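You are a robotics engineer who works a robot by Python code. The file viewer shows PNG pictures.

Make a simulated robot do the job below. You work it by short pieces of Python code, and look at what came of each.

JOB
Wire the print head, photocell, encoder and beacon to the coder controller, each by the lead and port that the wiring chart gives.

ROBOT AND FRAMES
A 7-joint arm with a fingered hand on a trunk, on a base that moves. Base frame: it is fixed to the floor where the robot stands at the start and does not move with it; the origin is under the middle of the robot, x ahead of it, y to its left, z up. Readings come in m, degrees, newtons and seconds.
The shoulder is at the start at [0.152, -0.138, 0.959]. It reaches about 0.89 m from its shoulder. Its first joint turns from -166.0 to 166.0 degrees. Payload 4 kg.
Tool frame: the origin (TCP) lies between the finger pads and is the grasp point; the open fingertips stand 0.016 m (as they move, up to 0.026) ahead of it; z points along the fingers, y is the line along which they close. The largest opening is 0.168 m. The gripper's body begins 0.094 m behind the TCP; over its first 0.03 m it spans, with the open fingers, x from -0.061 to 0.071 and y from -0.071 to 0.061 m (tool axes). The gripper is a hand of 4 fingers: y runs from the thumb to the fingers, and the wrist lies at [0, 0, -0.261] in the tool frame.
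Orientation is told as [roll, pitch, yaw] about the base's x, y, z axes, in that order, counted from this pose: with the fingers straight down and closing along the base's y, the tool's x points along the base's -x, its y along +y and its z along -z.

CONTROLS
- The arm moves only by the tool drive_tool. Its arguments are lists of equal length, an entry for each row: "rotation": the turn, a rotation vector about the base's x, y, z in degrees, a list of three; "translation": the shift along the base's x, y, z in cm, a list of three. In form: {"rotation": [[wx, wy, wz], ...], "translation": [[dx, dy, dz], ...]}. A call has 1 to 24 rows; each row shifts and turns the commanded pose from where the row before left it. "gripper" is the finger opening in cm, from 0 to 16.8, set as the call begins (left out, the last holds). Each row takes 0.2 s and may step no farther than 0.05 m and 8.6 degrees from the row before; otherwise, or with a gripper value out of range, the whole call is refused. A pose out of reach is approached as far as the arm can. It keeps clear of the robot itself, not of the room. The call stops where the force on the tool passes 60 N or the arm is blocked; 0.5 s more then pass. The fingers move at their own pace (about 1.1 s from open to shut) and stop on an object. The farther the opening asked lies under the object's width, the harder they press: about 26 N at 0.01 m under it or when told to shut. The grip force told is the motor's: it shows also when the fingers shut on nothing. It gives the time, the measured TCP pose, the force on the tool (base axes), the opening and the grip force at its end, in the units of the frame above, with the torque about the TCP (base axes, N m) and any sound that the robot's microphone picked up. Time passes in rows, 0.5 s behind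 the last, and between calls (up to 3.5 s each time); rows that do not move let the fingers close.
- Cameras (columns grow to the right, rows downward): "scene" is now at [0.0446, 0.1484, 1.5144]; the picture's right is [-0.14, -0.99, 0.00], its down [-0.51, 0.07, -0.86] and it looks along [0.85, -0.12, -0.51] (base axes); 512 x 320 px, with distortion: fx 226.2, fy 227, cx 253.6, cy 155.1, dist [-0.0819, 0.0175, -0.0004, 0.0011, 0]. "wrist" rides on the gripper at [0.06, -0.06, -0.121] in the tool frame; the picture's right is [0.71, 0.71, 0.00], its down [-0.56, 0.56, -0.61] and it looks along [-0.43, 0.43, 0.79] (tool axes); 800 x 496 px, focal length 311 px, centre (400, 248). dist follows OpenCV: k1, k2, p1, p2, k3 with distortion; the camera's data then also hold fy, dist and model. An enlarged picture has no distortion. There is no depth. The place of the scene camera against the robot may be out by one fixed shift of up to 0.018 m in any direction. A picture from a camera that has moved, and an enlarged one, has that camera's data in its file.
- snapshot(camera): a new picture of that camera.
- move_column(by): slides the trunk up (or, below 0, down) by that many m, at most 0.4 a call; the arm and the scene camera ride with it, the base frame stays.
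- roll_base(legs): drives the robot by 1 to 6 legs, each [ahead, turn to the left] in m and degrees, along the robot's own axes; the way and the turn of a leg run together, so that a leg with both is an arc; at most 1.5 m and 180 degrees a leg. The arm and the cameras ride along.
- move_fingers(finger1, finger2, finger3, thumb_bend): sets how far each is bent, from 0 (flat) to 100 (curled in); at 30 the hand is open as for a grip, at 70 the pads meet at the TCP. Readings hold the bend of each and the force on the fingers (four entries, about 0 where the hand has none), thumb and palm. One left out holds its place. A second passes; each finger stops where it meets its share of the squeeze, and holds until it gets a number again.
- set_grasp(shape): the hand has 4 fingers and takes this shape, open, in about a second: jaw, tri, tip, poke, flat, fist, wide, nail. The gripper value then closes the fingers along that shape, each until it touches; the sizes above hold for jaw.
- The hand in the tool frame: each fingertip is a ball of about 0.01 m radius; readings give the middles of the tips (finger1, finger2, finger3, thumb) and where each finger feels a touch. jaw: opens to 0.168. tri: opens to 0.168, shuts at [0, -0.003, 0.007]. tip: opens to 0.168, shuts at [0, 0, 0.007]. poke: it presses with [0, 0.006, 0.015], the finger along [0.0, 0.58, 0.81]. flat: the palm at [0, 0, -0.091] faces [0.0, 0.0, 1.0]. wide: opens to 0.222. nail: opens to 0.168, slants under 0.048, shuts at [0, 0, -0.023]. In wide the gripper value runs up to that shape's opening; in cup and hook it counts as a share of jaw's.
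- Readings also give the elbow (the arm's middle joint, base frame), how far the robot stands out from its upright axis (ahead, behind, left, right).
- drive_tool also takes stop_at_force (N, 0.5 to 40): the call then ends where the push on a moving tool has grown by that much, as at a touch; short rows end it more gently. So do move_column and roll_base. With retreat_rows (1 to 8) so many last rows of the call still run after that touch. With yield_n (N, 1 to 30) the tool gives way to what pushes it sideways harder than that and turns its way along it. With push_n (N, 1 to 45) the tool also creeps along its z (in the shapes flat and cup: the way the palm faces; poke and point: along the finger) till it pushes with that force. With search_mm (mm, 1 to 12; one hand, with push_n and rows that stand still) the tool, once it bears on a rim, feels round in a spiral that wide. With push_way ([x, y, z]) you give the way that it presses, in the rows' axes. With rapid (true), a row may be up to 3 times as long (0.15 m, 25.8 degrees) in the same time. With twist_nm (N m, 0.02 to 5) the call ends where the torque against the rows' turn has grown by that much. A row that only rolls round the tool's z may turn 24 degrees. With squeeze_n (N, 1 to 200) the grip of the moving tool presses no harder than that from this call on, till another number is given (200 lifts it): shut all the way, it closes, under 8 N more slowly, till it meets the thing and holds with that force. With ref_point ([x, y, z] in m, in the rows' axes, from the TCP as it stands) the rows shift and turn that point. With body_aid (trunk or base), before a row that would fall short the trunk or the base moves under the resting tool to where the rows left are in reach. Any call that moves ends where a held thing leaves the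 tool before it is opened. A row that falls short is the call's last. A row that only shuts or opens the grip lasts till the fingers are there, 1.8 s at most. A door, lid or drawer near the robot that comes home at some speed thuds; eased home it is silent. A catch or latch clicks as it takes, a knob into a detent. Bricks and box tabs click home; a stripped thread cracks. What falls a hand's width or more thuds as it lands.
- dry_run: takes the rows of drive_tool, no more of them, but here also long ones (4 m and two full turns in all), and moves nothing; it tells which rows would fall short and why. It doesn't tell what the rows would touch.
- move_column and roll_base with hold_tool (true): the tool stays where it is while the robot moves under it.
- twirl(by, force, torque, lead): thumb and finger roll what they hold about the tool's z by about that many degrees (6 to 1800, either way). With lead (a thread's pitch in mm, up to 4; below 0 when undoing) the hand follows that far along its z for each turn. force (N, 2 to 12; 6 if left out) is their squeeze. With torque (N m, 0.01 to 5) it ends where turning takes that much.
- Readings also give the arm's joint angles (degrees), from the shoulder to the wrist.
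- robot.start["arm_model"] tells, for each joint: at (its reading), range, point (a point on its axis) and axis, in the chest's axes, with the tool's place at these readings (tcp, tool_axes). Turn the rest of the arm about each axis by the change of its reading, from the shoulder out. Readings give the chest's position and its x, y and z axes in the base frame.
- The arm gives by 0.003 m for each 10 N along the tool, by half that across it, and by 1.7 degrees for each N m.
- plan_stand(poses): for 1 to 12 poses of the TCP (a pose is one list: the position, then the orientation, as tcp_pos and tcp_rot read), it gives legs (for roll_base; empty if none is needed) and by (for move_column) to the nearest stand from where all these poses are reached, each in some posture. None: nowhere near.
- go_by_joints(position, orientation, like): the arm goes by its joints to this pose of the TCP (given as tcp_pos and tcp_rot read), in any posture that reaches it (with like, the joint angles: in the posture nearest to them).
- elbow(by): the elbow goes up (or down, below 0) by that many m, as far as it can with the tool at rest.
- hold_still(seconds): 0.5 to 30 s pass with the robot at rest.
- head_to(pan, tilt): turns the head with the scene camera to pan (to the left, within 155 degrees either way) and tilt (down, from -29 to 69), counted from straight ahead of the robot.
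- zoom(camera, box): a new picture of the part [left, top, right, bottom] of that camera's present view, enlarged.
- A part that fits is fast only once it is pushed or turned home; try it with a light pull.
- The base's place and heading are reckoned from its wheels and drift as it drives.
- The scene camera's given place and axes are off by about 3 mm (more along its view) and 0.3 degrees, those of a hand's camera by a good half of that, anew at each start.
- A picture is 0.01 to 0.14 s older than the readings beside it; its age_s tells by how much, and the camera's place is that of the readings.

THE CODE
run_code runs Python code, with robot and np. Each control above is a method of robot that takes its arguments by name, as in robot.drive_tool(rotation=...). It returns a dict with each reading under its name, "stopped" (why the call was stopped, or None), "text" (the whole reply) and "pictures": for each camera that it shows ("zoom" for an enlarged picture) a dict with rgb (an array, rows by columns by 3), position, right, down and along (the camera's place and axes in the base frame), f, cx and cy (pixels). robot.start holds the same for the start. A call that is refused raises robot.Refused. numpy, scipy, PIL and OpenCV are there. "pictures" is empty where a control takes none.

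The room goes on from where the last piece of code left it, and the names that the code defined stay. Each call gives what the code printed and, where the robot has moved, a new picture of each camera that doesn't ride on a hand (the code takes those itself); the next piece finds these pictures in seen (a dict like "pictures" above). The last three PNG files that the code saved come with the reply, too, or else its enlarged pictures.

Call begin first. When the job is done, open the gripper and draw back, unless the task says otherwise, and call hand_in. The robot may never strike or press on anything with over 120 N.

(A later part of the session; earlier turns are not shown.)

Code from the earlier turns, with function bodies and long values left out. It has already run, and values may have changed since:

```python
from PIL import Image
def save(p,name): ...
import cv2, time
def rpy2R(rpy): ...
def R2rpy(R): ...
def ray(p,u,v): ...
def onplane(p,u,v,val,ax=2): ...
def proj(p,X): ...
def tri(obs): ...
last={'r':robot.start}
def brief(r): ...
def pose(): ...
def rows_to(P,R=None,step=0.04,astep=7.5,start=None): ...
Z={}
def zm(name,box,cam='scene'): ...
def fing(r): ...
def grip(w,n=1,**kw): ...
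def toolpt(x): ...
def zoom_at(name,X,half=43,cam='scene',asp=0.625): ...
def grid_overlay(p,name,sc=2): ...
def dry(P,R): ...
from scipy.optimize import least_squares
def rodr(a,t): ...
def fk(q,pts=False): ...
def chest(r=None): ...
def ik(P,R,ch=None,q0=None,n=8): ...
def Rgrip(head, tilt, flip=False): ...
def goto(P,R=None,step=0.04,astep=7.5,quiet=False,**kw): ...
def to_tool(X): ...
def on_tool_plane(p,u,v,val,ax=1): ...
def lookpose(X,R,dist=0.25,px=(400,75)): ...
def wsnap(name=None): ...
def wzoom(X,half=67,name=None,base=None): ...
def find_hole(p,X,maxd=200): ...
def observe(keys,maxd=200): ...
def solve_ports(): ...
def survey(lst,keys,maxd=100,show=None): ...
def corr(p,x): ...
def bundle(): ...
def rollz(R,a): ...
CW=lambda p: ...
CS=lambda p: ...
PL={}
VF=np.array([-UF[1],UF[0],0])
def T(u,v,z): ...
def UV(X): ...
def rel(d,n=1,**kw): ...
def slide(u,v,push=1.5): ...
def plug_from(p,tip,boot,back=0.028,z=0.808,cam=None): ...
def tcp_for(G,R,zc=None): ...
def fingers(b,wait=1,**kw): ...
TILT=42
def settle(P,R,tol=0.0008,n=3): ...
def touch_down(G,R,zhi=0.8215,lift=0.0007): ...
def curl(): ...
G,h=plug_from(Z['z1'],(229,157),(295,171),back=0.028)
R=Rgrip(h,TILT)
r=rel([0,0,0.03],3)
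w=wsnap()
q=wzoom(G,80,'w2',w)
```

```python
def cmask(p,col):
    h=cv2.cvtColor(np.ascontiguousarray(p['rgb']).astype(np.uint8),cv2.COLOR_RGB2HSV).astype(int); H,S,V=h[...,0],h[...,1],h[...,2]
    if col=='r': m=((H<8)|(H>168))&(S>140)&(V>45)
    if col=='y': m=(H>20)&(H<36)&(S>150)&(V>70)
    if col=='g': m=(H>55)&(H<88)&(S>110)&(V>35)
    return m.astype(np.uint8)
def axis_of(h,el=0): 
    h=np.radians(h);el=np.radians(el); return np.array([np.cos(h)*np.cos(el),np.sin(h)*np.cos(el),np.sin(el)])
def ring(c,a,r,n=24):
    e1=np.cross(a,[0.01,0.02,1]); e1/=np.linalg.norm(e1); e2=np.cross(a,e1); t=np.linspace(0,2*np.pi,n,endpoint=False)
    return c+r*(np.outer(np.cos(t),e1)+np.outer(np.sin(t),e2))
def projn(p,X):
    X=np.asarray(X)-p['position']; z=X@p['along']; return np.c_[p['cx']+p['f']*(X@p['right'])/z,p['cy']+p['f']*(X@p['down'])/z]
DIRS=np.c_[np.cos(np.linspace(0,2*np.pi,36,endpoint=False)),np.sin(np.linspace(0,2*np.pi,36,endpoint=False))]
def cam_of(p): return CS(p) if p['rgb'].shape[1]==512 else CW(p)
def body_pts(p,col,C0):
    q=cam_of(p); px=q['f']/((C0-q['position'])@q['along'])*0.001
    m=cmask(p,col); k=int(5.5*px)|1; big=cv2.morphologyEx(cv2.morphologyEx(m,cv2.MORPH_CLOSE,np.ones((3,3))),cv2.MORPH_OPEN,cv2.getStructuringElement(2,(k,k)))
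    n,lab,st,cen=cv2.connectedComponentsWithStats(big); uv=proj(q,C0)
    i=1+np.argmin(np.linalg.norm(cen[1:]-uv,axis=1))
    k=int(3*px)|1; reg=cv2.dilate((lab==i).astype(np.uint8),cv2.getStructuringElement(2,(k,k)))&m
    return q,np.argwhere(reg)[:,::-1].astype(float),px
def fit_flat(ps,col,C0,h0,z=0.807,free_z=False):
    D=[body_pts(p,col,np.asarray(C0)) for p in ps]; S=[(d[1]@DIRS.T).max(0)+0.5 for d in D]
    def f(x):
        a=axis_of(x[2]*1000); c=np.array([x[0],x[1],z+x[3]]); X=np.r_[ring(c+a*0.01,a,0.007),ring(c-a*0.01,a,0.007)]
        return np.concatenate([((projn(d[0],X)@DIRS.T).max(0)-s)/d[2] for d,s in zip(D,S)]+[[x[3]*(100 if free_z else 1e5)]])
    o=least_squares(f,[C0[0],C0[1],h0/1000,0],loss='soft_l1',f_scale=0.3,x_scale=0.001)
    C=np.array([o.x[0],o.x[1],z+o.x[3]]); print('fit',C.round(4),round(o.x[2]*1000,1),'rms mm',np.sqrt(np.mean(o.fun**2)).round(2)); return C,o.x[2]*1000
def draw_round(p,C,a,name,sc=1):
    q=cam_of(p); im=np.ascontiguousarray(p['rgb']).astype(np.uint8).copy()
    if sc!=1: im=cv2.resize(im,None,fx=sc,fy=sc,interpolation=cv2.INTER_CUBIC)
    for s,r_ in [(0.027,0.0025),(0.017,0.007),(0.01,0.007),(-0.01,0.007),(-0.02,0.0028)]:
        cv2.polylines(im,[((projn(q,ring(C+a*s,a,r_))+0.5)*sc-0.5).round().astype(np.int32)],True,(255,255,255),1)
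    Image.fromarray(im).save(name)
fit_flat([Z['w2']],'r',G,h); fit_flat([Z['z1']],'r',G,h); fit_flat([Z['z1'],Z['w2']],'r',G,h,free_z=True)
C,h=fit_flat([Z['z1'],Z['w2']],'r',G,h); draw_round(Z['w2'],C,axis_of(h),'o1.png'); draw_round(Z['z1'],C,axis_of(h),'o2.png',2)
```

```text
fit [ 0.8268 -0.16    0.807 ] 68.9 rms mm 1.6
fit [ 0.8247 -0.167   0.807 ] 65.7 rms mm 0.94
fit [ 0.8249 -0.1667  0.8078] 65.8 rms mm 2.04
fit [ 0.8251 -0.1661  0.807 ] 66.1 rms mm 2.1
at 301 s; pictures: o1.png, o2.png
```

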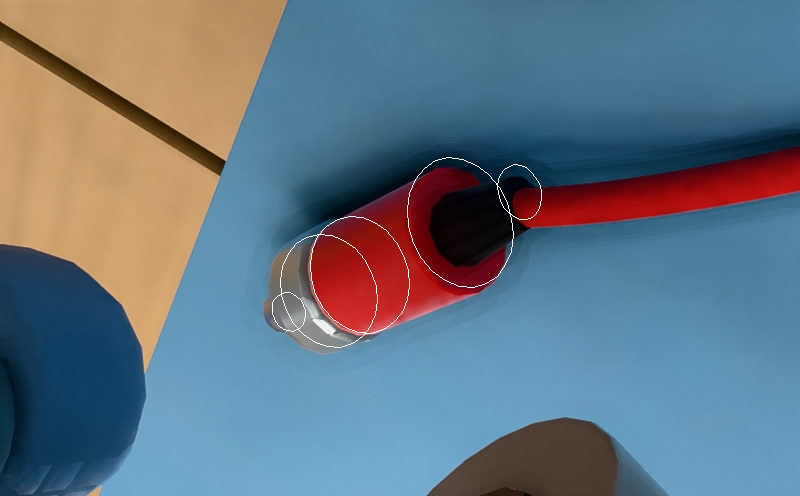

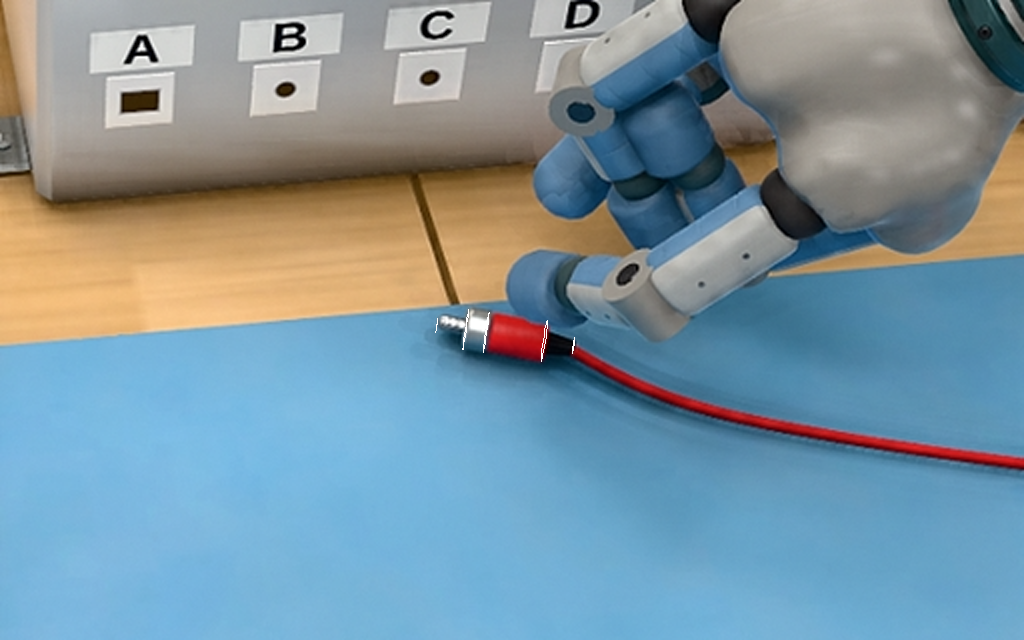

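```python
def body_pts(p,col,C0):
    q=cam_of(p); px=q['f']/((C0-q['position'])@q['along'])*0.001
    m=cmask(p,col); dark=(np.asarray(p['rgb']).max(2)<50).astype(np.uint8)
    k=int(9*px)|1; big=cv2.morphologyEx(cv2.morphologyEx(m|dark,cv2.MORPH_CLOSE,np.ones((5,5))),cv2.MORPH_OPEN,cv2.getStructuringElement(2,(k,k)))
    k=int(3.5*px)|1; mm=cv2.dilate(big,cv2.getStructuringElement(2,(k,k)))&m
    n,lab,st,cen=cv2.connectedComponentsWithStats(mm); uv=proj(q,C0)
    d=np.linalg.norm(cen[1:]-uv,axis=1)+1e4*(st[1:,4]<30*px*px); i=1+np.argmin(d)
    return q,np.argwhere(lab==i)[:,::-1].astype(float),px
fit_flat([Z['w2']],'r',G,h); fit_flat([Z['z1']],'r',G,h); fit_flat([Z['z1'],Z['w2']],'r',G,h,free_z=True)
C,h=fit_flat([Z['z1'],Z['w2']],'r',G,h); draw_round(Z['w2'],C,axis_of(h),'o1.png')
G=C-axis_of(h)*0.002; R=Rgrip(h,TILT)
def touch_down(G,R,zhi=0.818,F=1.5):
    goto(tcp_for(G,R,0.835),R,step=0.015,quiet=True)
    settle(tcp_for(G,R,zhi),R)
    r=rel([0,0,0.8095-zhi],9,stop_at_force=F); print(r['finger forces'],r.get('touch'))
    t=(toolpt(r['fingertips'][1]),toolpt(r['fingertips'][3])); e=(t[0]+t[1])/2-G
    print('tips z',t[0][2].round(4),t[1][2].round(4),'err along,lat',(e@np.cross(R[:,1],[0,0,1])).round(4),(e@R[:,1]).round(4))
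    return r
r=touch_down(G,R)
def show(r):
    t=r['fingertips']; print(' b',r['bend'][1],r['bend'][3],'tips',t[1][1:],t[3][1:],'ff',r['finger forces'][1],r['finger forces'][4],'touch',[x for x in (r.get('touch') or []) if x],'F',r['force'],'z',r['tcp_pos'][2])
def mf(a,b=None):
    r=robot.move_fingers(finger2=a,thumb_bend=a if b is None else b); last['r']=r; show(r); return r
for b in (66,67.3,68,68.4,68.8,69.2,69.6):
    r=mf(b)
    if min(r['finger forces'][1],r['finger forces'][4])>2.4: break
```

```text
fit [ 0.8253 -0.1646  0.807 ] 65.4 rms mm 0.38
fit [ 0.8247 -0.167   0.807 ] 65.7 rms mm 0.95
fit [ 0.8249 -0.1667  0.8078] 65.5 rms mm 0.91
fit [ 0.825 -0.166  0.807] 65.3 rms mm 0.95
t 304.0 pos [0.8221, -0.1709, 0.8236] rot [0.0, -42.0, 65.3] F [0.1, 0.6, -0.7] M [0.0, -0.01, 0.01] w 0.0557 gf 0.1 stop None
t 306.5 pos [0.8214, -0.1709, 0.8166] rot [0.0, -42.0, 65.3] F [-0.2, -0.5, 0.4] M [0.0, -0.05, 0.03] w 0.0555 gf 0.7 stop stopped in row 9: the force on the tool changed by as much as was asked; the commanded pose now lies on the row's line, as far along as the tool got
[0.0, 0.1, 0.1, 0.0, 0.4, 0.1] [None, None, None, [0.0062, -0.0219, 0.0185]]
tips z 0.8114 0.8112 err along,lat 0.0008 0.0011
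 b 67.0 65.0 tips [0.0174, 0.0068] [-0.019, 0.0055] ff 1.1 0.1 touch [[0.0049, 0.0162, 0.0171]] F [-0.9, 0.8, 1.6] z 0.8168
 b 67.0 66.0 tips [0.0159, 0.0061] [-0.017, 0.0062] ff 0.2 0.1 touch [] F [-0.2, 0.5, -0.3] z 0.8165
 b 69.0 66.0 tips [0.0129, 0.0057] [-0.0143, 0.0056] ff 2.8 3.0 touch [[0.0026, 0.0063, 0.0082], [0.0016, -0.0082, 0.0077]] F [0.3, -0.8, -0.1] z 0.8164
at 310 s; pictures: scene, o1.png
```

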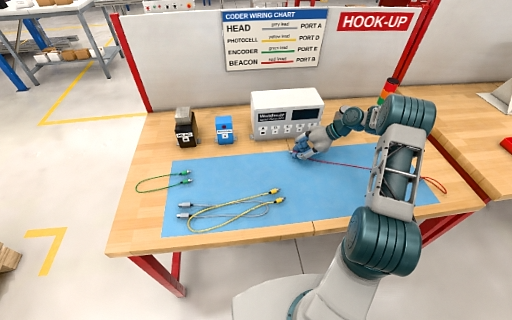

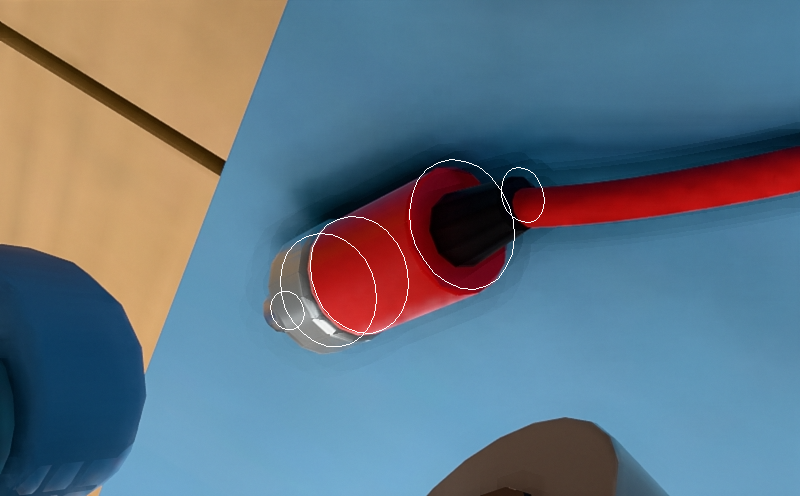

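```python
r=rel([0,0,0.012],8); show(r)
r=robot.hold_still(seconds=1); last['r']=r; show(r)
w=wsnap(); wzoom(toolpt([0,0,0.012]),80,'w3',w); zoom_at('z1',G+[0,0,0.02],43)
```

```text
t 312.3 pos [0.8216, -0.1706, 0.8293] rot [0.0, -42.0, 65.3] F [-0.5, -0.8, 0.5] M [0.01, 0.01, 0.0] w 0.0529 gf 2.7 stop None
 b 69.0 67.0 tips [0.0129, 0.0057] [-0.0142, 0.0058] ff 2.7 2.9 touch [[0.0014, 0.0063, 0.0087], [0.0018, -0.0068, 0.0078]] F [-0.5, -0.8, 0.5] z 0.8293
 b 69.0 67.0 tips [0.0129, 0.0057] [-0.0142, 0.0058] ff 2.7 2.8 touch [[0.0023, 0.0058, 0.0079], [0.0023, -0.0079, 0.008]] F [-0.9, -0.3, -0.1] z 0.8292
at 313 s; pictures: scene, w3.png, z1.png
```

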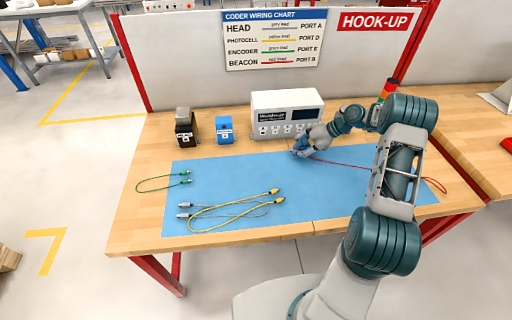

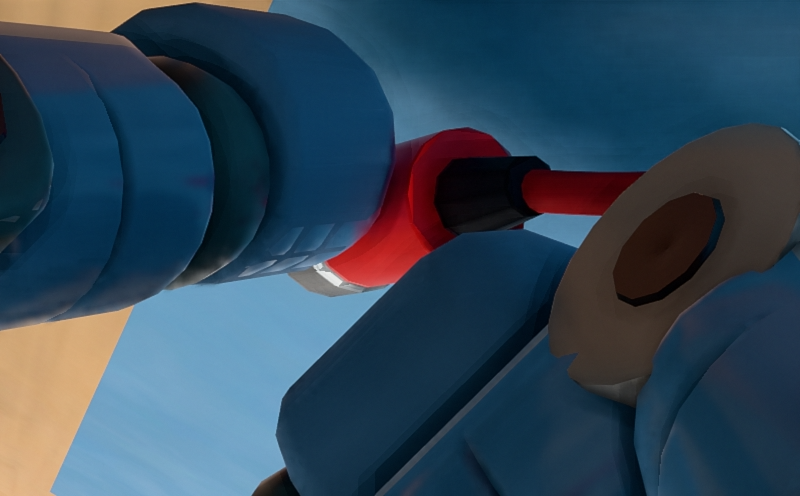

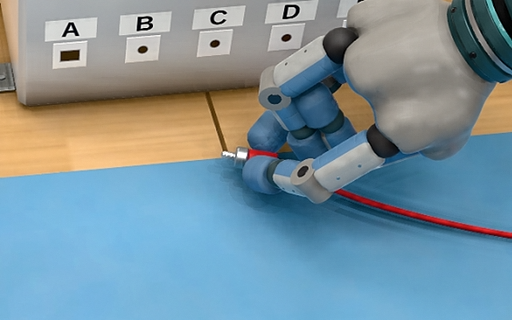

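```python
r=rel([-0.03,0,0.015],5); show(r)
r=goto(T(-0.2,-0.2,0.85),Rgrip(0,TILT),step=0.012,astep=3); show(r)
r=robot.hold_still(seconds=0.5); last['r']=r
w=wsnap(); wzoom(toolpt([0,0,0.012]),80,'w3',w); zoom_at('z1',toolpt([0,0,0]),43)
```

```text
t 314.7 pos [0.7917, -0.1693, 0.8453] rot [0.0, -42.0, 65.3] F [0.0, 0.5, 0.2] M [0.0, -0.03, 0.01] w 0.0529 gf 3.0 stop None
 b 69.0 67.0 tips [0.0129, 0.0057] [-0.0142, 0.0058] ff 2.7 2.8 touch [[0.0022, 0.0061, 0.0078], [0.002, -0.0071, 0.0084]] F [0.0, 0.5, 0.2] z 0.8453
t 319.5 pos [0.6951, -0.3394, 0.8488] rot [0.2, -42.1, -0.1] F [-0.1, 0.2, 0.3] M [0.02, 0.02, -0.02] w 0.0527 gf 2.3 stop None
 b 69.0 67.0 tips [0.0129, 0.0057] [-0.0142, 0.0058] ff 2.8 2.6 touch [[0.0024, 0.0061, 0.0086], [0.0015, -0.007, 0.007]] F [-0.1, 0.2, 0.3] z 0.8488
at 320 s; pictures: scene, w3.png, z1.png
```

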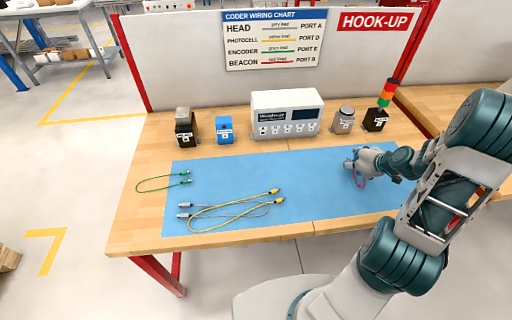

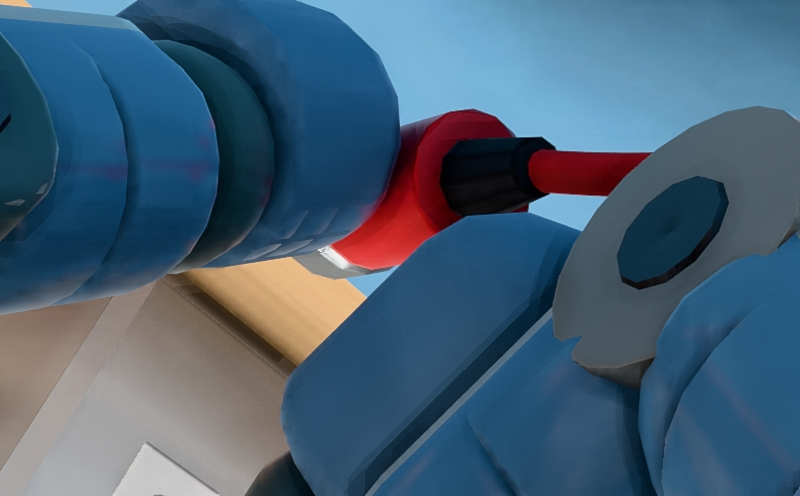

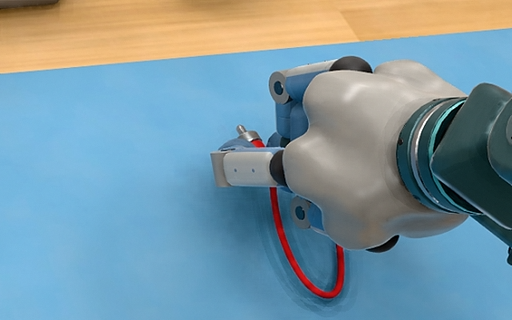

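```python
r=goto(T(-0.14,-0.40,0.86),Rgrip(-20,TILT),step=0.012,astep=3); show(r)
r=goto(T(-0.15,-0.56,0.86),Rgrip(-35,TILT),step=0.012,astep=3); show(r); print(r['joint angles'])
r=robot.head_to(pan=-22,tilt=48); last['r']=r
w=wsnap('w1'); zoom_at('z1',T(-0.2,-0.38,0.8),70)
```

```text
t 324.0 pos [0.7354, -0.5456, 0.8597] rot [-0.2, -41.9, -20.0] F [0.6, -0.1, 0.4] M [-0.01, -0.05, -0.02] w 0.0527 gf 2.6 stop None
 b 69.0 67.0 tips [0.0129, 0.0057] [-0.0142, 0.0058] ff 2.5 2.5 touch [[0.0022, 0.0055, 0.008], [0.0026, -0.0062, 0.0076]] F [0.6, -0.1, 0.4] z 0.8597
t 327.4 pos [0.7108, -0.7013, 0.8618] rot [-0.3, -41.9, -34.5] F [0.4, -0.8, 1.0] M [-0.02, 0.02, 0.02] w 0.0527 gf 2.7 stop None
 b 69.0 67.0 tips [0.0129, 0.0057] [-0.0142, 0.0058] ff 2.6 2.4 touch [[0.0024, 0.0065, 0.0084], [0.0022, -0.0072, 0.0083]] F [0.4, -0.8, 1.0] z 0.8618
[58.9, 0.4, 53.1, 66.9, -20.2, 20.7, -105.3]
at 329 s; pictures: scene, w1.png, z1.png
```

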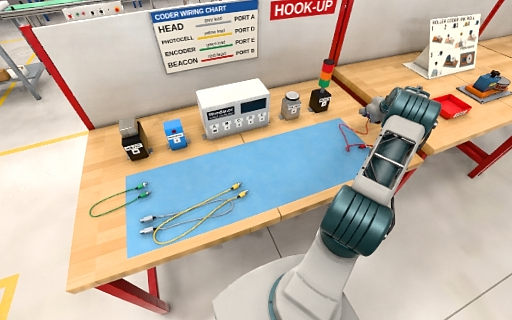

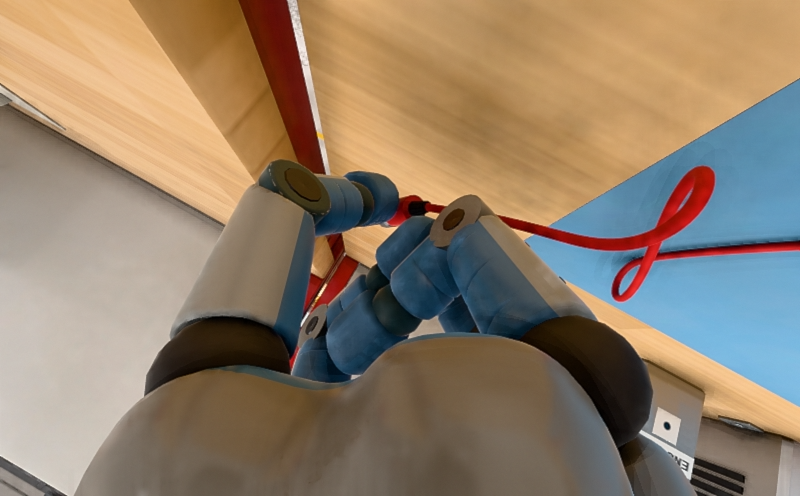

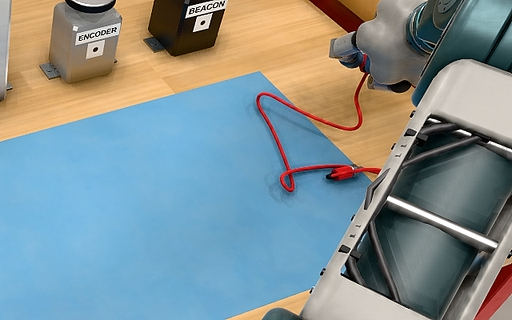

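```python
R=Rgrip(-20,TILT)
r=goto(tcp_for(T(-0.13,-0.53,0),R,0.84),R,step=0.012,astep=3); r=goto(tcp_for(T(-0.13,-0.53,0),R,0.821),R,step=0.006); show(r)
for b in (68.4,68.8,69.2,69.6,70,70.5):
    r=mf(b)
    if r['finger forces'][1]<0.5: break
w=wsnap(); wzoom(toolpt([0,0,0.012]),80,'w3',w)
```

```text
t 330.0 pos [0.7285, -0.6725, 0.8435] rot [-0.3, -42.5, -20.0] F [-0.7, -0.1, 0.3] M [0.01, 0.01, -0.01] w 0.0527 gf 3.0 stop None
t 330.9 pos [0.7261, -0.6749, 0.8269] rot [-0.1, -42.0, -20.0] F [0.7, -0.3, 0.6] M [0.02, -0.02, 0.03] w 0.0526 gf 2.5 stop None
 b 69.0 67.0 tips [0.0129, 0.0057] [-0.0142, 0.0058] ff 2.4 2.4 touch [[0.0018, 0.006, 0.0081], [0.0025, -0.0068, 0.0079]] F [0.7, -0.3, 0.6] z 0.8269
 b 68.0 69.0 tips [0.0136, 0.007] [-0.013, 0.0071] ff 0.1 0.0 touch [] F [0.2, -0.1, -0.6] z 0.8272
at 332 s; pictures: scene, w3.png
```

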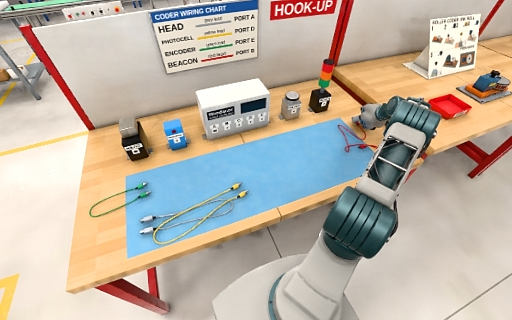

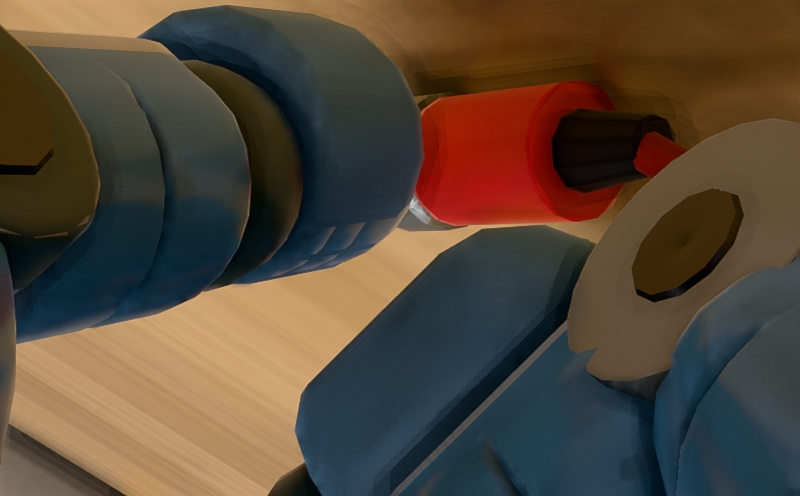

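```python
def locate(col,C0,h0,scene=True,free_z=False):
    w=wsnap(); ps=[wzoom(C0,100,'w2',w)]
    if scene: ps.append(zoom_at('z1',C0,43))
    C,h=fit_flat(ps,col,C0,h0,free_z=free_z); draw_round(ps[0],C,axis_of(h),'o1.png'); return C,h
C0=toolpt([0,0,0.007]); C0[2]=0.807
r=rel([0,0,0.035],3); mf(62); mf(64)
C,h=locate('r',C0,-20,scene=False)
print(UV(C))
```

```text
t 333.1 pos [0.7271, -0.6726, 0.8608] rot [-0.1, -41.6, -19.9] F [0.9, 0.2, 0.1] M [0.02, 0.01, -0.02] w 0.0535 gf 0.0 stop None
 b 62.0 62.0 tips [0.0257, 0.0074] [-0.0261, 0.0068] ff 0.0 0.1 touch [] F [-0.1, -1.0, -0.3] z 0.8608
 b 64.0 64.0 tips [0.022, 0.0068] [-0.0227, 0.0067] ff 0.0 0.0 touch [] F [-0.6, 0.4, 0.3] z 0.8608
Traceback (most recent call last):
  File "code56", line 8, in <module>
    C,h=locate('r',C0,-20,scene=False)
        ~~~~~~^^^^^^^^^^^^^^^^^^^^^^^^
  File "code56", line 5, in locate
    C,h=fit_flat(ps,col,C0,h0,free_z=free_z); draw_round(ps[0],C,axis_of(h),'o1.png'); return C,h
        ~~~~~~~~^^^^^^^^^^^^^^^^^^^^^^^^^^^^
  File "code50", line 25, in fit_flat
    D=[body_pts(p,col,np.asarray(C0)) for p in ps]; S=[(d[1]@DIRS.T).max(0)+0.5 for d in D]
       ~~~~~~~~^^^^^^^^^^^^^^^^^^^^^^
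  File "code51", line 8, in body_pts
    d=np.linalg.norm(cen[1:]-uv,axis=1)+1e4*(st[1:,4]<30*px*px); i=1+np.argmin(d)
                                                                     ~~~~~~~~~^^^
ValueError: attempt to get argmin of an empty sequence
at 337 s; pictures: scene, w2.png
```

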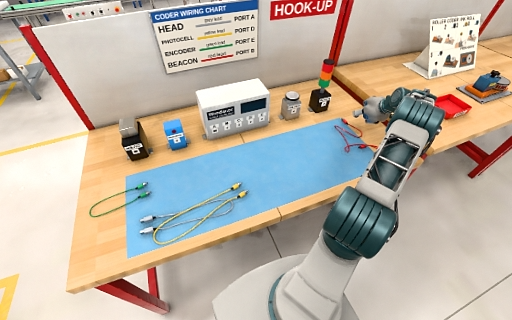

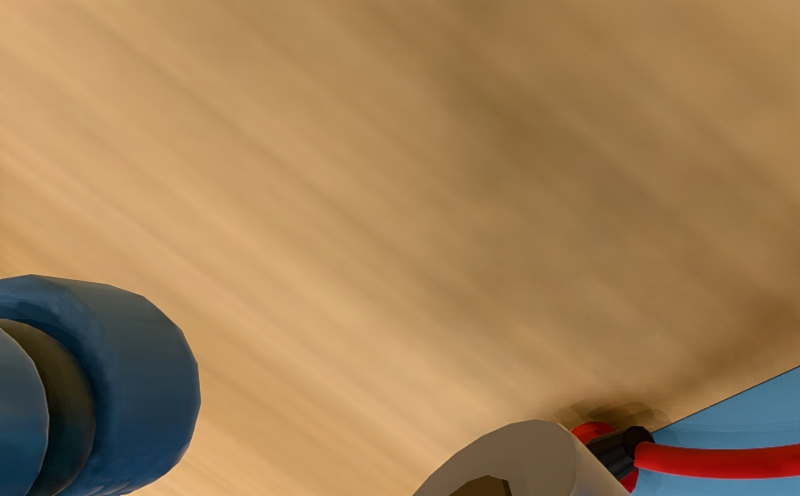

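```python
r=goto(pose()[0]+np.array([0,0,0.03])+VF*0.03); r=robot.hold_still(seconds=2); last['r']=r
w=wsnap('w1'); zoom_at('z1',T(-0.15,-0.47,0.8),43)
```

```text
t 338.8 pos [0.7294, -0.6421, 0.8918] rot [-0.2, -41.7, -19.8] F [0.0, -0.4, 0.0] M [0.0, -0.03, 0.01] w 0.0555 gf 0.0 stop None
at 341 s; pictures: scene, w1.png, z1.png
```

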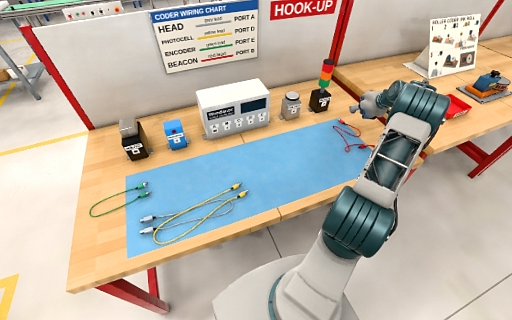

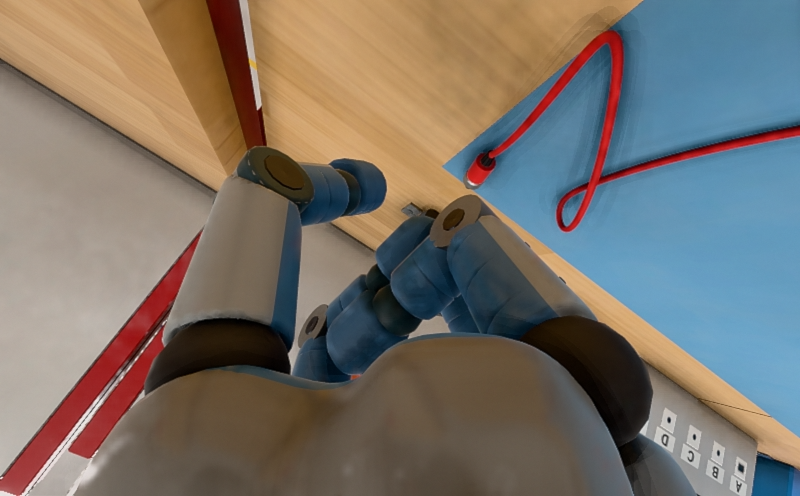

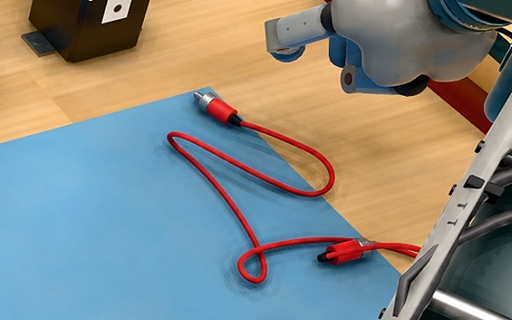

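```python
r=goto(T(-0.2,-0.4,0.95),Rgrip(-30,TILT))
r=robot.head_to(pan=0,tilt=55); last['r']=r
py=zoom_at('z1',PL['y1'][0]+[-0.02,0,0],43)
C,h=fit_flat([py],'y',PL['y2'][0],-81); C1,h1=fit_flat([py],'y',PL['y1'][0],-81)
draw_round(py,C,axis_of(h),'o1.png',2)
R=Rgrip(h,TILT); print(dry(tcp_for(C,R,0.92),R))
```

```text
t 342.2 pos [0.6747, -0.5387, 0.9502] rot [0.3, -42.0, -30.4] F [-0.1, 0.4, 0.6] M [0.02, 0.01, 0.01] w 0.0555 gf 0.0 stop None
fit [ 0.6233 -0.0377  0.807 ] -83.7 rms mm 0.69
fit [ 0.6626 -0.0308  0.807 ] -81.4 rms mm 0.69
every row is in reach
at 343 s; pictures: scene, z1.png, o1.png
```

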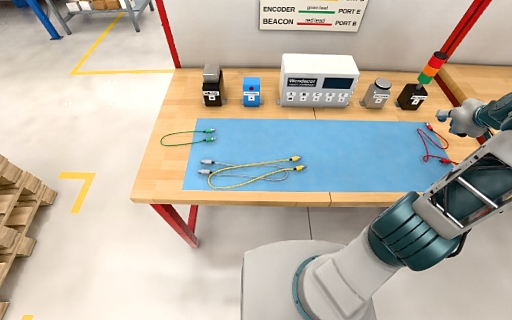

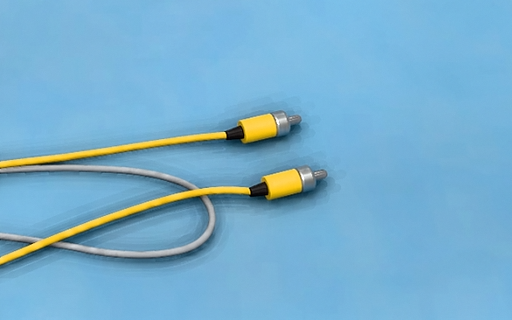

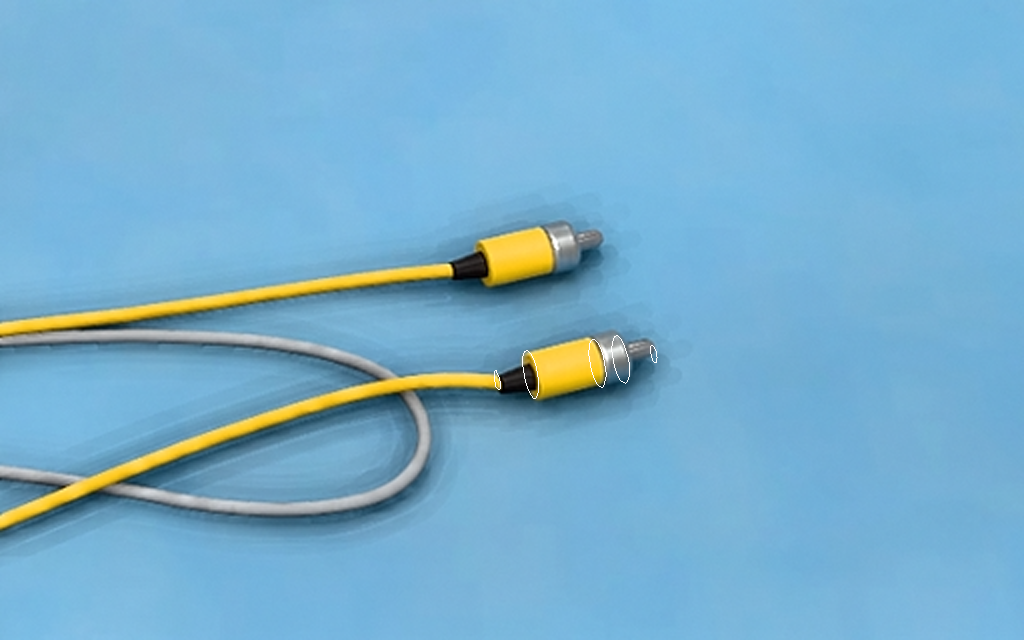

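```python
h=-81.5; R=Rgrip(h,38)
r=goto(tcp_for(C,R,0.92),R); print(r['joint angles'])
r=goto(tcp_for(C,R,0.86),R,step=0.02); last['r']=robot.hold_still(seconds=0.5)
C,h=locate('y',C,h,scene=False)
w=wsnap('w1')
```

```text
t 347.1 pos [0.6223, -0.035, 0.9245] rot [0.1, -38.4, -81.6] F [0.1, -0.4, 0.7] M [0.01, 0.01, 0.0] w 0.0555 gf 0.1 stop None
[17.3, -83.4, 8.3, 127.2, 60.6, 64.4, 1.5]
t 348.2 pos [0.6226, -0.0328, 0.8672] rot [-0.4, -38.0, -81.3] F [0.0, -0.3, 0.7] M [0.01, 0.02, 0.02] w 0.0555 gf 0.1 stop None
fit [ 0.6262 -0.038   0.807 ] -77.7 rms mm 0.43
at 349 s; pictures: scene, w2.png, o1.png, w1.png
```

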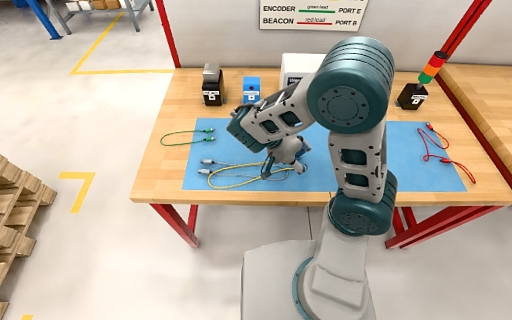

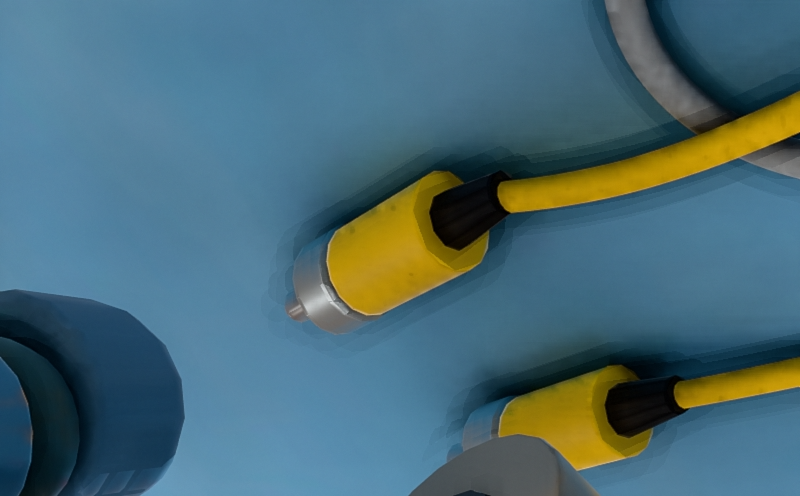

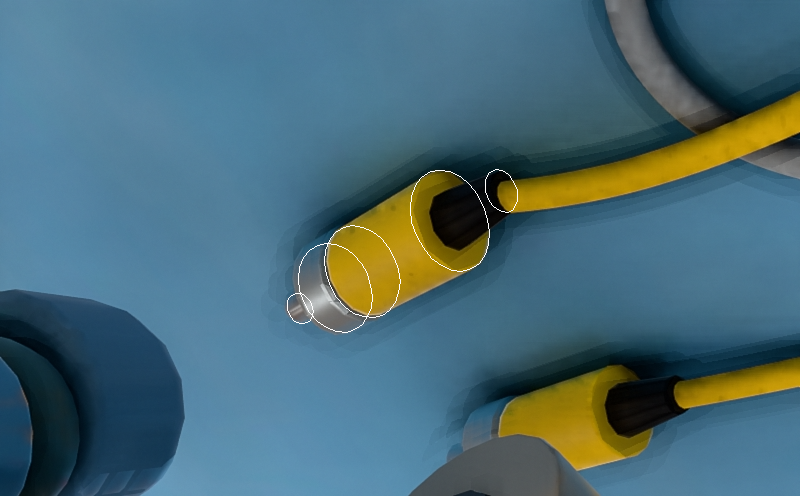

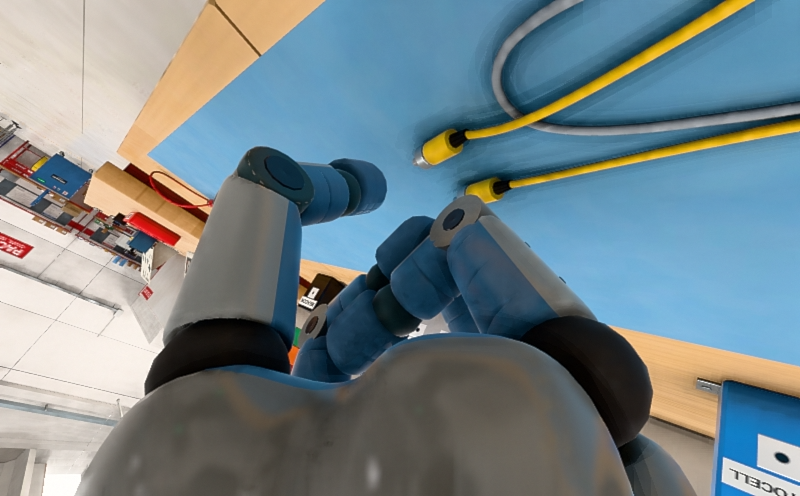

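```python
h=-79; R=Rgrip(h,38); G=np.array([0.625,-0.038,0.807])-axis_of(h)*0.002
mf(65)
r=touch_down(G,R); rel([0,0,0],1,squeeze_n=8)
mf(66); mf(67); r=mf(69); r=robot.hold_still(seconds=1); last['r']=r; show(r)
r=rel([0,0,0.012],8); show(r)
w=wsnap(); wzoom(toolpt([0,0,0.012]),100,'w3',w)
```

```text
b 65.0 65.0 tips [0.0195, 0.0067] [-0.0199, 0.0069] ff 0.0 0.1 touch [] F [0.2, 0.4, -0.2] z 0.867
t 351.9 pos [0.6254, -0.0304, 0.823] rot [0.4, -38.1, -78.9] F [-0.5, -0.2, 0.0] M [0.07, 0.0, 0.0] w 0.0549 gf 0.0 stop None
t 354.3 pos [0.6232, -0.0313, 0.8177] rot [0.3, -38.1, -79.0] F [-0.3, 0.4, 1.1] M [-0.02, 0.05, 0.02] w 0.0549 gf 0.4 stop stopped in row 9: the force on the tool changed by as much as was asked; the commanded pose now lies on the row's line, as far along as the tool got
[0.1, 0.0, 0.0, 0.0, 1.9, 0.1] [None, None, None, [0.0061, -0.0201, 0.0182]]
tips z 0.8123 0.8126 err along,lat -0.0006 -0.0007
t 355.0 pos [0.6234, -0.0313, 0.8176] rot [0.3, -38.1, -79.1] F [-0.3, 0.8, -0.2] M [-0.01, 0.0, 0.0] w 0.0547 gf 0.3 stop None
 b 66.0 65.0 tips [0.0164, 0.0066] [-0.0177, 0.0064] ff 0.3 0.1 touch [] F [-0.3, -0.8, 0.0] z 0.8176
 b 67.0 67.0 tips [0.0161, 0.0072] [-0.0149, 0.0059] ff 0.3 0.0 touch [[0.0056, 0.016, 0.0178]] F [0.0, 0.0, 0.4] z 0.8177
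 b 67.0 69.0 tips [0.0153, 0.0077] [-0.0119, 0.0068] ff 5.4 2.6 touch [[0.0041, 0.0121, 0.0148], [0.0014, -0.0048, 0.0099]] F [-1.9, -0.3, 3.1] z 0.8181
 b 67.0 70.0 tips [0.0135, 0.0082] [-0.0123, 0.0079] ff 4.4 5.3 touch [[0.0022, 0.0082, 0.0094], [0.0019, -0.0064, 0.0098]] F [-1.4, -0.3, 3.6] z 0.8181
t 361.9 pos [0.6229, -0.032, 0.8309] rot [0.3, -38.1, -79.0] F [-0.6, -0.8, 0.3] M [-0.03, -0.02, -0.01] w 0.0529 gf 3.5 stop None
 b 67.0 69.0 tips [0.0164, 0.008] [-0.0106, 0.0065] ff 3.4 3.4 touch [[0.0015, 0.008, 0.0092], [0.0022, -0.0039, 0.0085]] F [-0.6, -0.8, 0.3] z 0.8309
at 362 s; pictures: scene, w3.png
```

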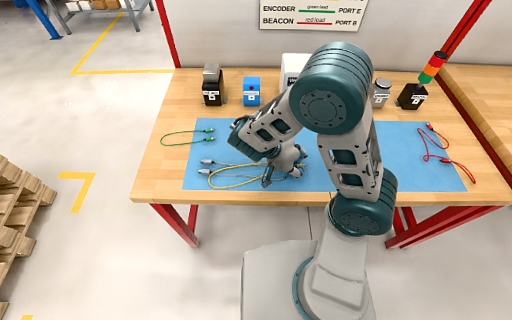

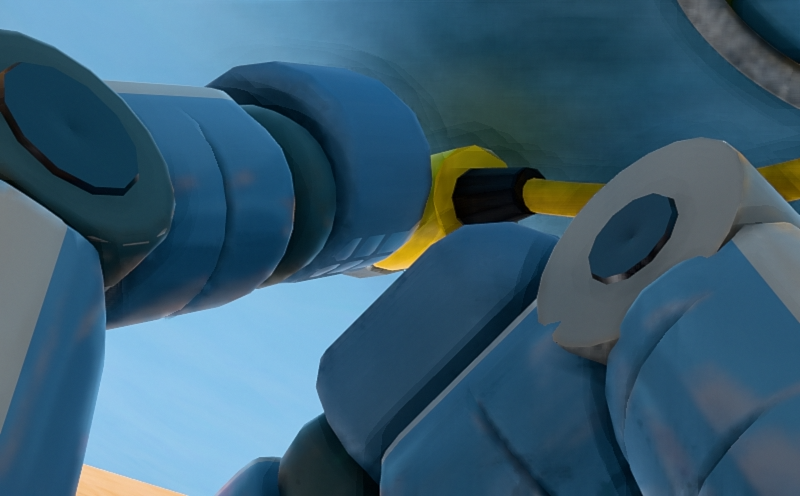

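```python
r=goto(T(-0.28,0.05,0.87),Rgrip(-81,38),step=0.012,astep=3); show(r)
r=goto(T(-0.26,-0.2,0.92),Rgrip(-81,38),step=0.012,astep=3); show(r)
zoom_at('z1',T(-0.28,0.2,0.8),90)
r=goto(T(-0.25,-0.48,1.0),Rgrip(-81,38),step=0.012,astep=3); show(r)
zoom_at('z2',T(-0.28,0.1,0.8),90)
```

```text
t 363.6 pos [0.6414, -0.0806, 0.8686] rot [0.1, -38.0, -81.1] F [0.3, 0.6, 0.7] M [0.0, 0.02, 0.01] w 0.0529 gf 3.2 stop None
 b 67.0 69.0 tips [0.0164, 0.008] [-0.0106, 0.0065] ff 3.3 3.3 touch [[0.0025, 0.008, 0.0104], [0.0015, -0.0045, 0.0087]] F [0.3, 0.6, 0.7] z 0.8686
t 368.5 pos [0.6369, -0.3339, 0.9181] rot [0.2, -38.0, -81.1] F [0.2, 0.2, -0.5] M [0.01, -0.01, 0.01] w 0.0529 gf 3.1 stop None
 b 67.0 69.0 tips [0.0164, 0.008] [-0.0106, 0.0065] ff 3.3 3.2 touch [[0.0018, 0.0081, 0.0102], [0.0017, -0.0039, 0.0087]] F [0.2, 0.2, -0.5] z 0.9181
t 374.6 pos [0.62, -0.6154, 1.0008] rot [-0.3, -38.4, -81.1] F [0.8, 0.2, 0.1] M [0.02, 0.0, -0.02] w 0.0526 gf 2.8 stop None
 b 67.0 69.0 tips [0.0164, 0.008] [-0.0106, 0.0065] ff 3.1 3.0 touch [[0.0025, 0.0083, 0.0096], [0.0019, -0.0045, 0.0088]] F [0.8, 0.2, 0.1] z 1.0008
at 375 s; pictures: scene, z1.png, z2.png
```

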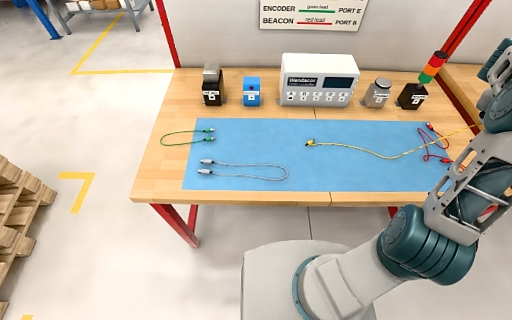

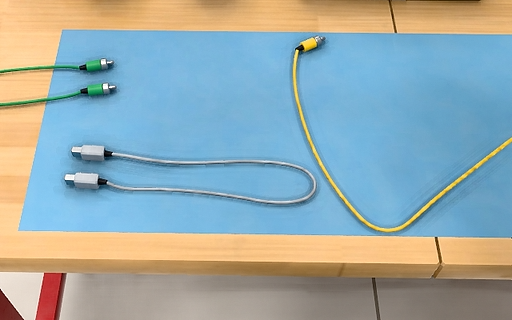

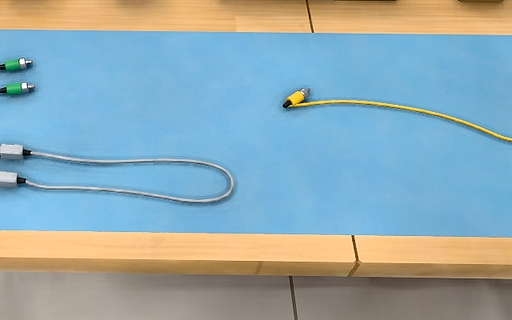

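```python
r=goto(T(-0.27,-0.30,0.98),Rgrip(-55,38),step=0.012,astep=3); show(r)
R=Rgrip(-20,38)
r=goto(tcp_for(T(-0.13,-0.17,0),R,0.86),R,step=0.012,astep=3); show(r)
zoom_at('z1',T(-0.22,-0.15,0.8),80); w=wsnap('w1')
```

```text
t 375.6 pos [0.6216, -0.6059, 1.0003] rot [-0.2, -38.5, -79.7] F [-0.5, 0.2, 0.2] M [-0.02, -0.02, 0.04] w 0.053 gf 0.1 stop stopped in row 3: the held thing left the tool; the commanded pose is now the measured one
SOUND heard: thud
 b 69.0 69.0 tips [0.0123, 0.008] [-0.0123, 0.0079] ff 0.0 0.1 touch [] F [-0.5, 0.2, 0.2] z 1.0003
t 382.5 pos [0.7647, -0.3164, 0.8643] rot [-0.2, -37.9, -19.9] F [0.8, -0.2, -0.6] M [-0.01, 0.01, -0.03] w 0.053 gf 0.0 stop None
 b 69.0 69.0 tips [0.0123, 0.008] [-0.0123, 0.0079] ff 0.0 0.0 touch [] F [0.8, -0.2, -0.6] z 0.8643
at 382 s; pictures: scene, z1.png, w1.png
```

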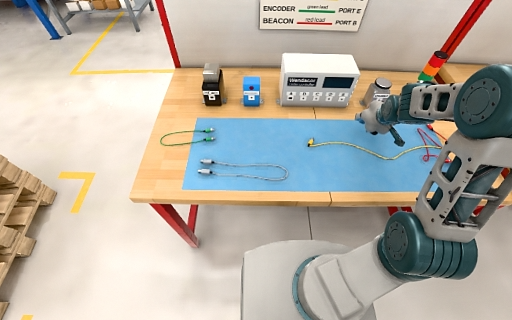

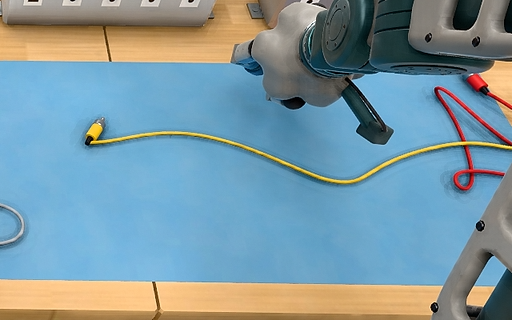

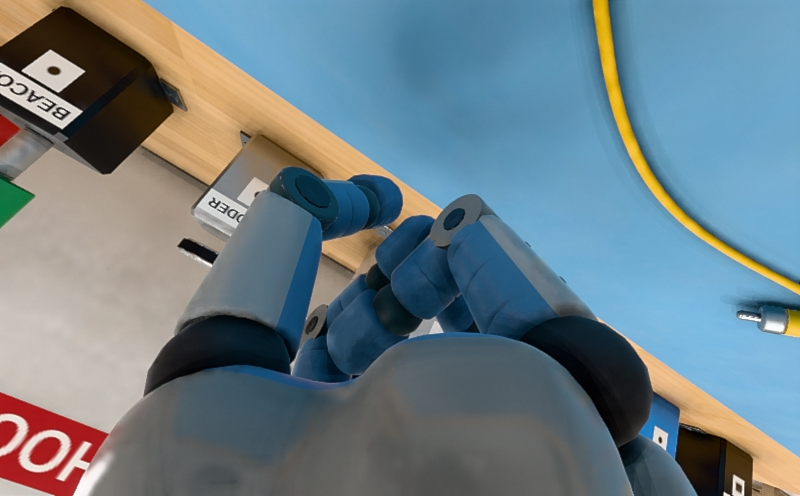

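```python
r=goto(T(-0.2,0.1,0.96),Rgrip(20,38))
r=robot.head_to(pan=-22,tilt=50); last['r']=r
zoom_at('z1',T(-0.25,-0.48,0.8),60); zoom_at('z2',T(-0.25,-0.48,0.8),43)
```

```text
t 384.5 pos [0.7282, -0.0382, 0.9638] rot [-0.3, -37.8, 19.8] F [0.0, -0.7, -0.8] M [0.02, 0.01, -0.01] w 0.0529 gf 0.1 stop None
at 386 s; pictures: scene, z1.png, z2.png
```

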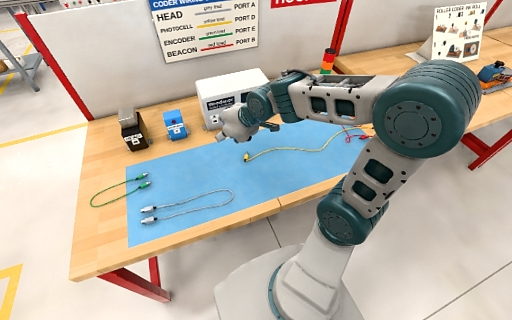

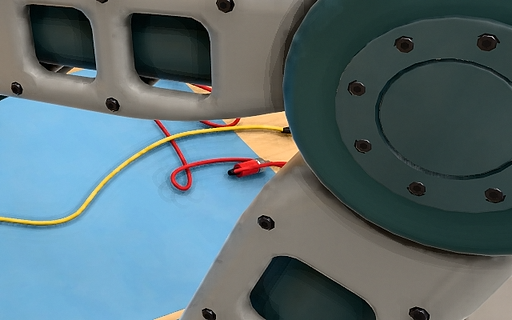

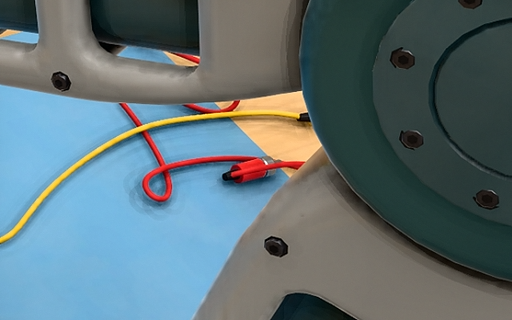

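```python
r=robot.head_to(pan=8,tilt=52); last['r']=r
Cs=PL['s1'][0].copy(); ps=zoom_at('z1',Cs+[-0.02,0,0],43)
mf(62)
R=Rgrip(79.5,TILT); P=tcp_for(Cs-axis_of(79.5)*0.01,R,0.88); print(dry(P,R))
r=goto(tcp_for(Cs,R,0.95),R); r=goto(P,R,step=0.02); last['r']=robot.hold_still(seconds=0.5)
w=wsnap('w1'); wzoom(Cs+[-0.015,0,0],100,'w2',w)
```

```text
b 66.0 64.0 tips [0.0186, 0.0066] [-0.0209, 0.0061] ff 0.1 0.0 touch [] F [-0.1, 0.6, -0.8] z 0.9637
every row is in reach
t 390.5 pos [0.6719, 0.2666, 0.9537] rot [0.5, -42.1, 79.1] F [-0.4, -0.6, -0.2] M [0.04, -0.02, -0.01] w 0.0572 gf 0.0 stop None
t 391.8 pos [0.6673, 0.2548, 0.8828] rot [-0.2, -42.3, 79.8] F [0.0, -0.3, 0.8] M [-0.02, -0.01, -0.03] w 0.0572 gf 0.0 stop None
at 392 s; pictures: scene, z1.png, w1.png, w2.png
```

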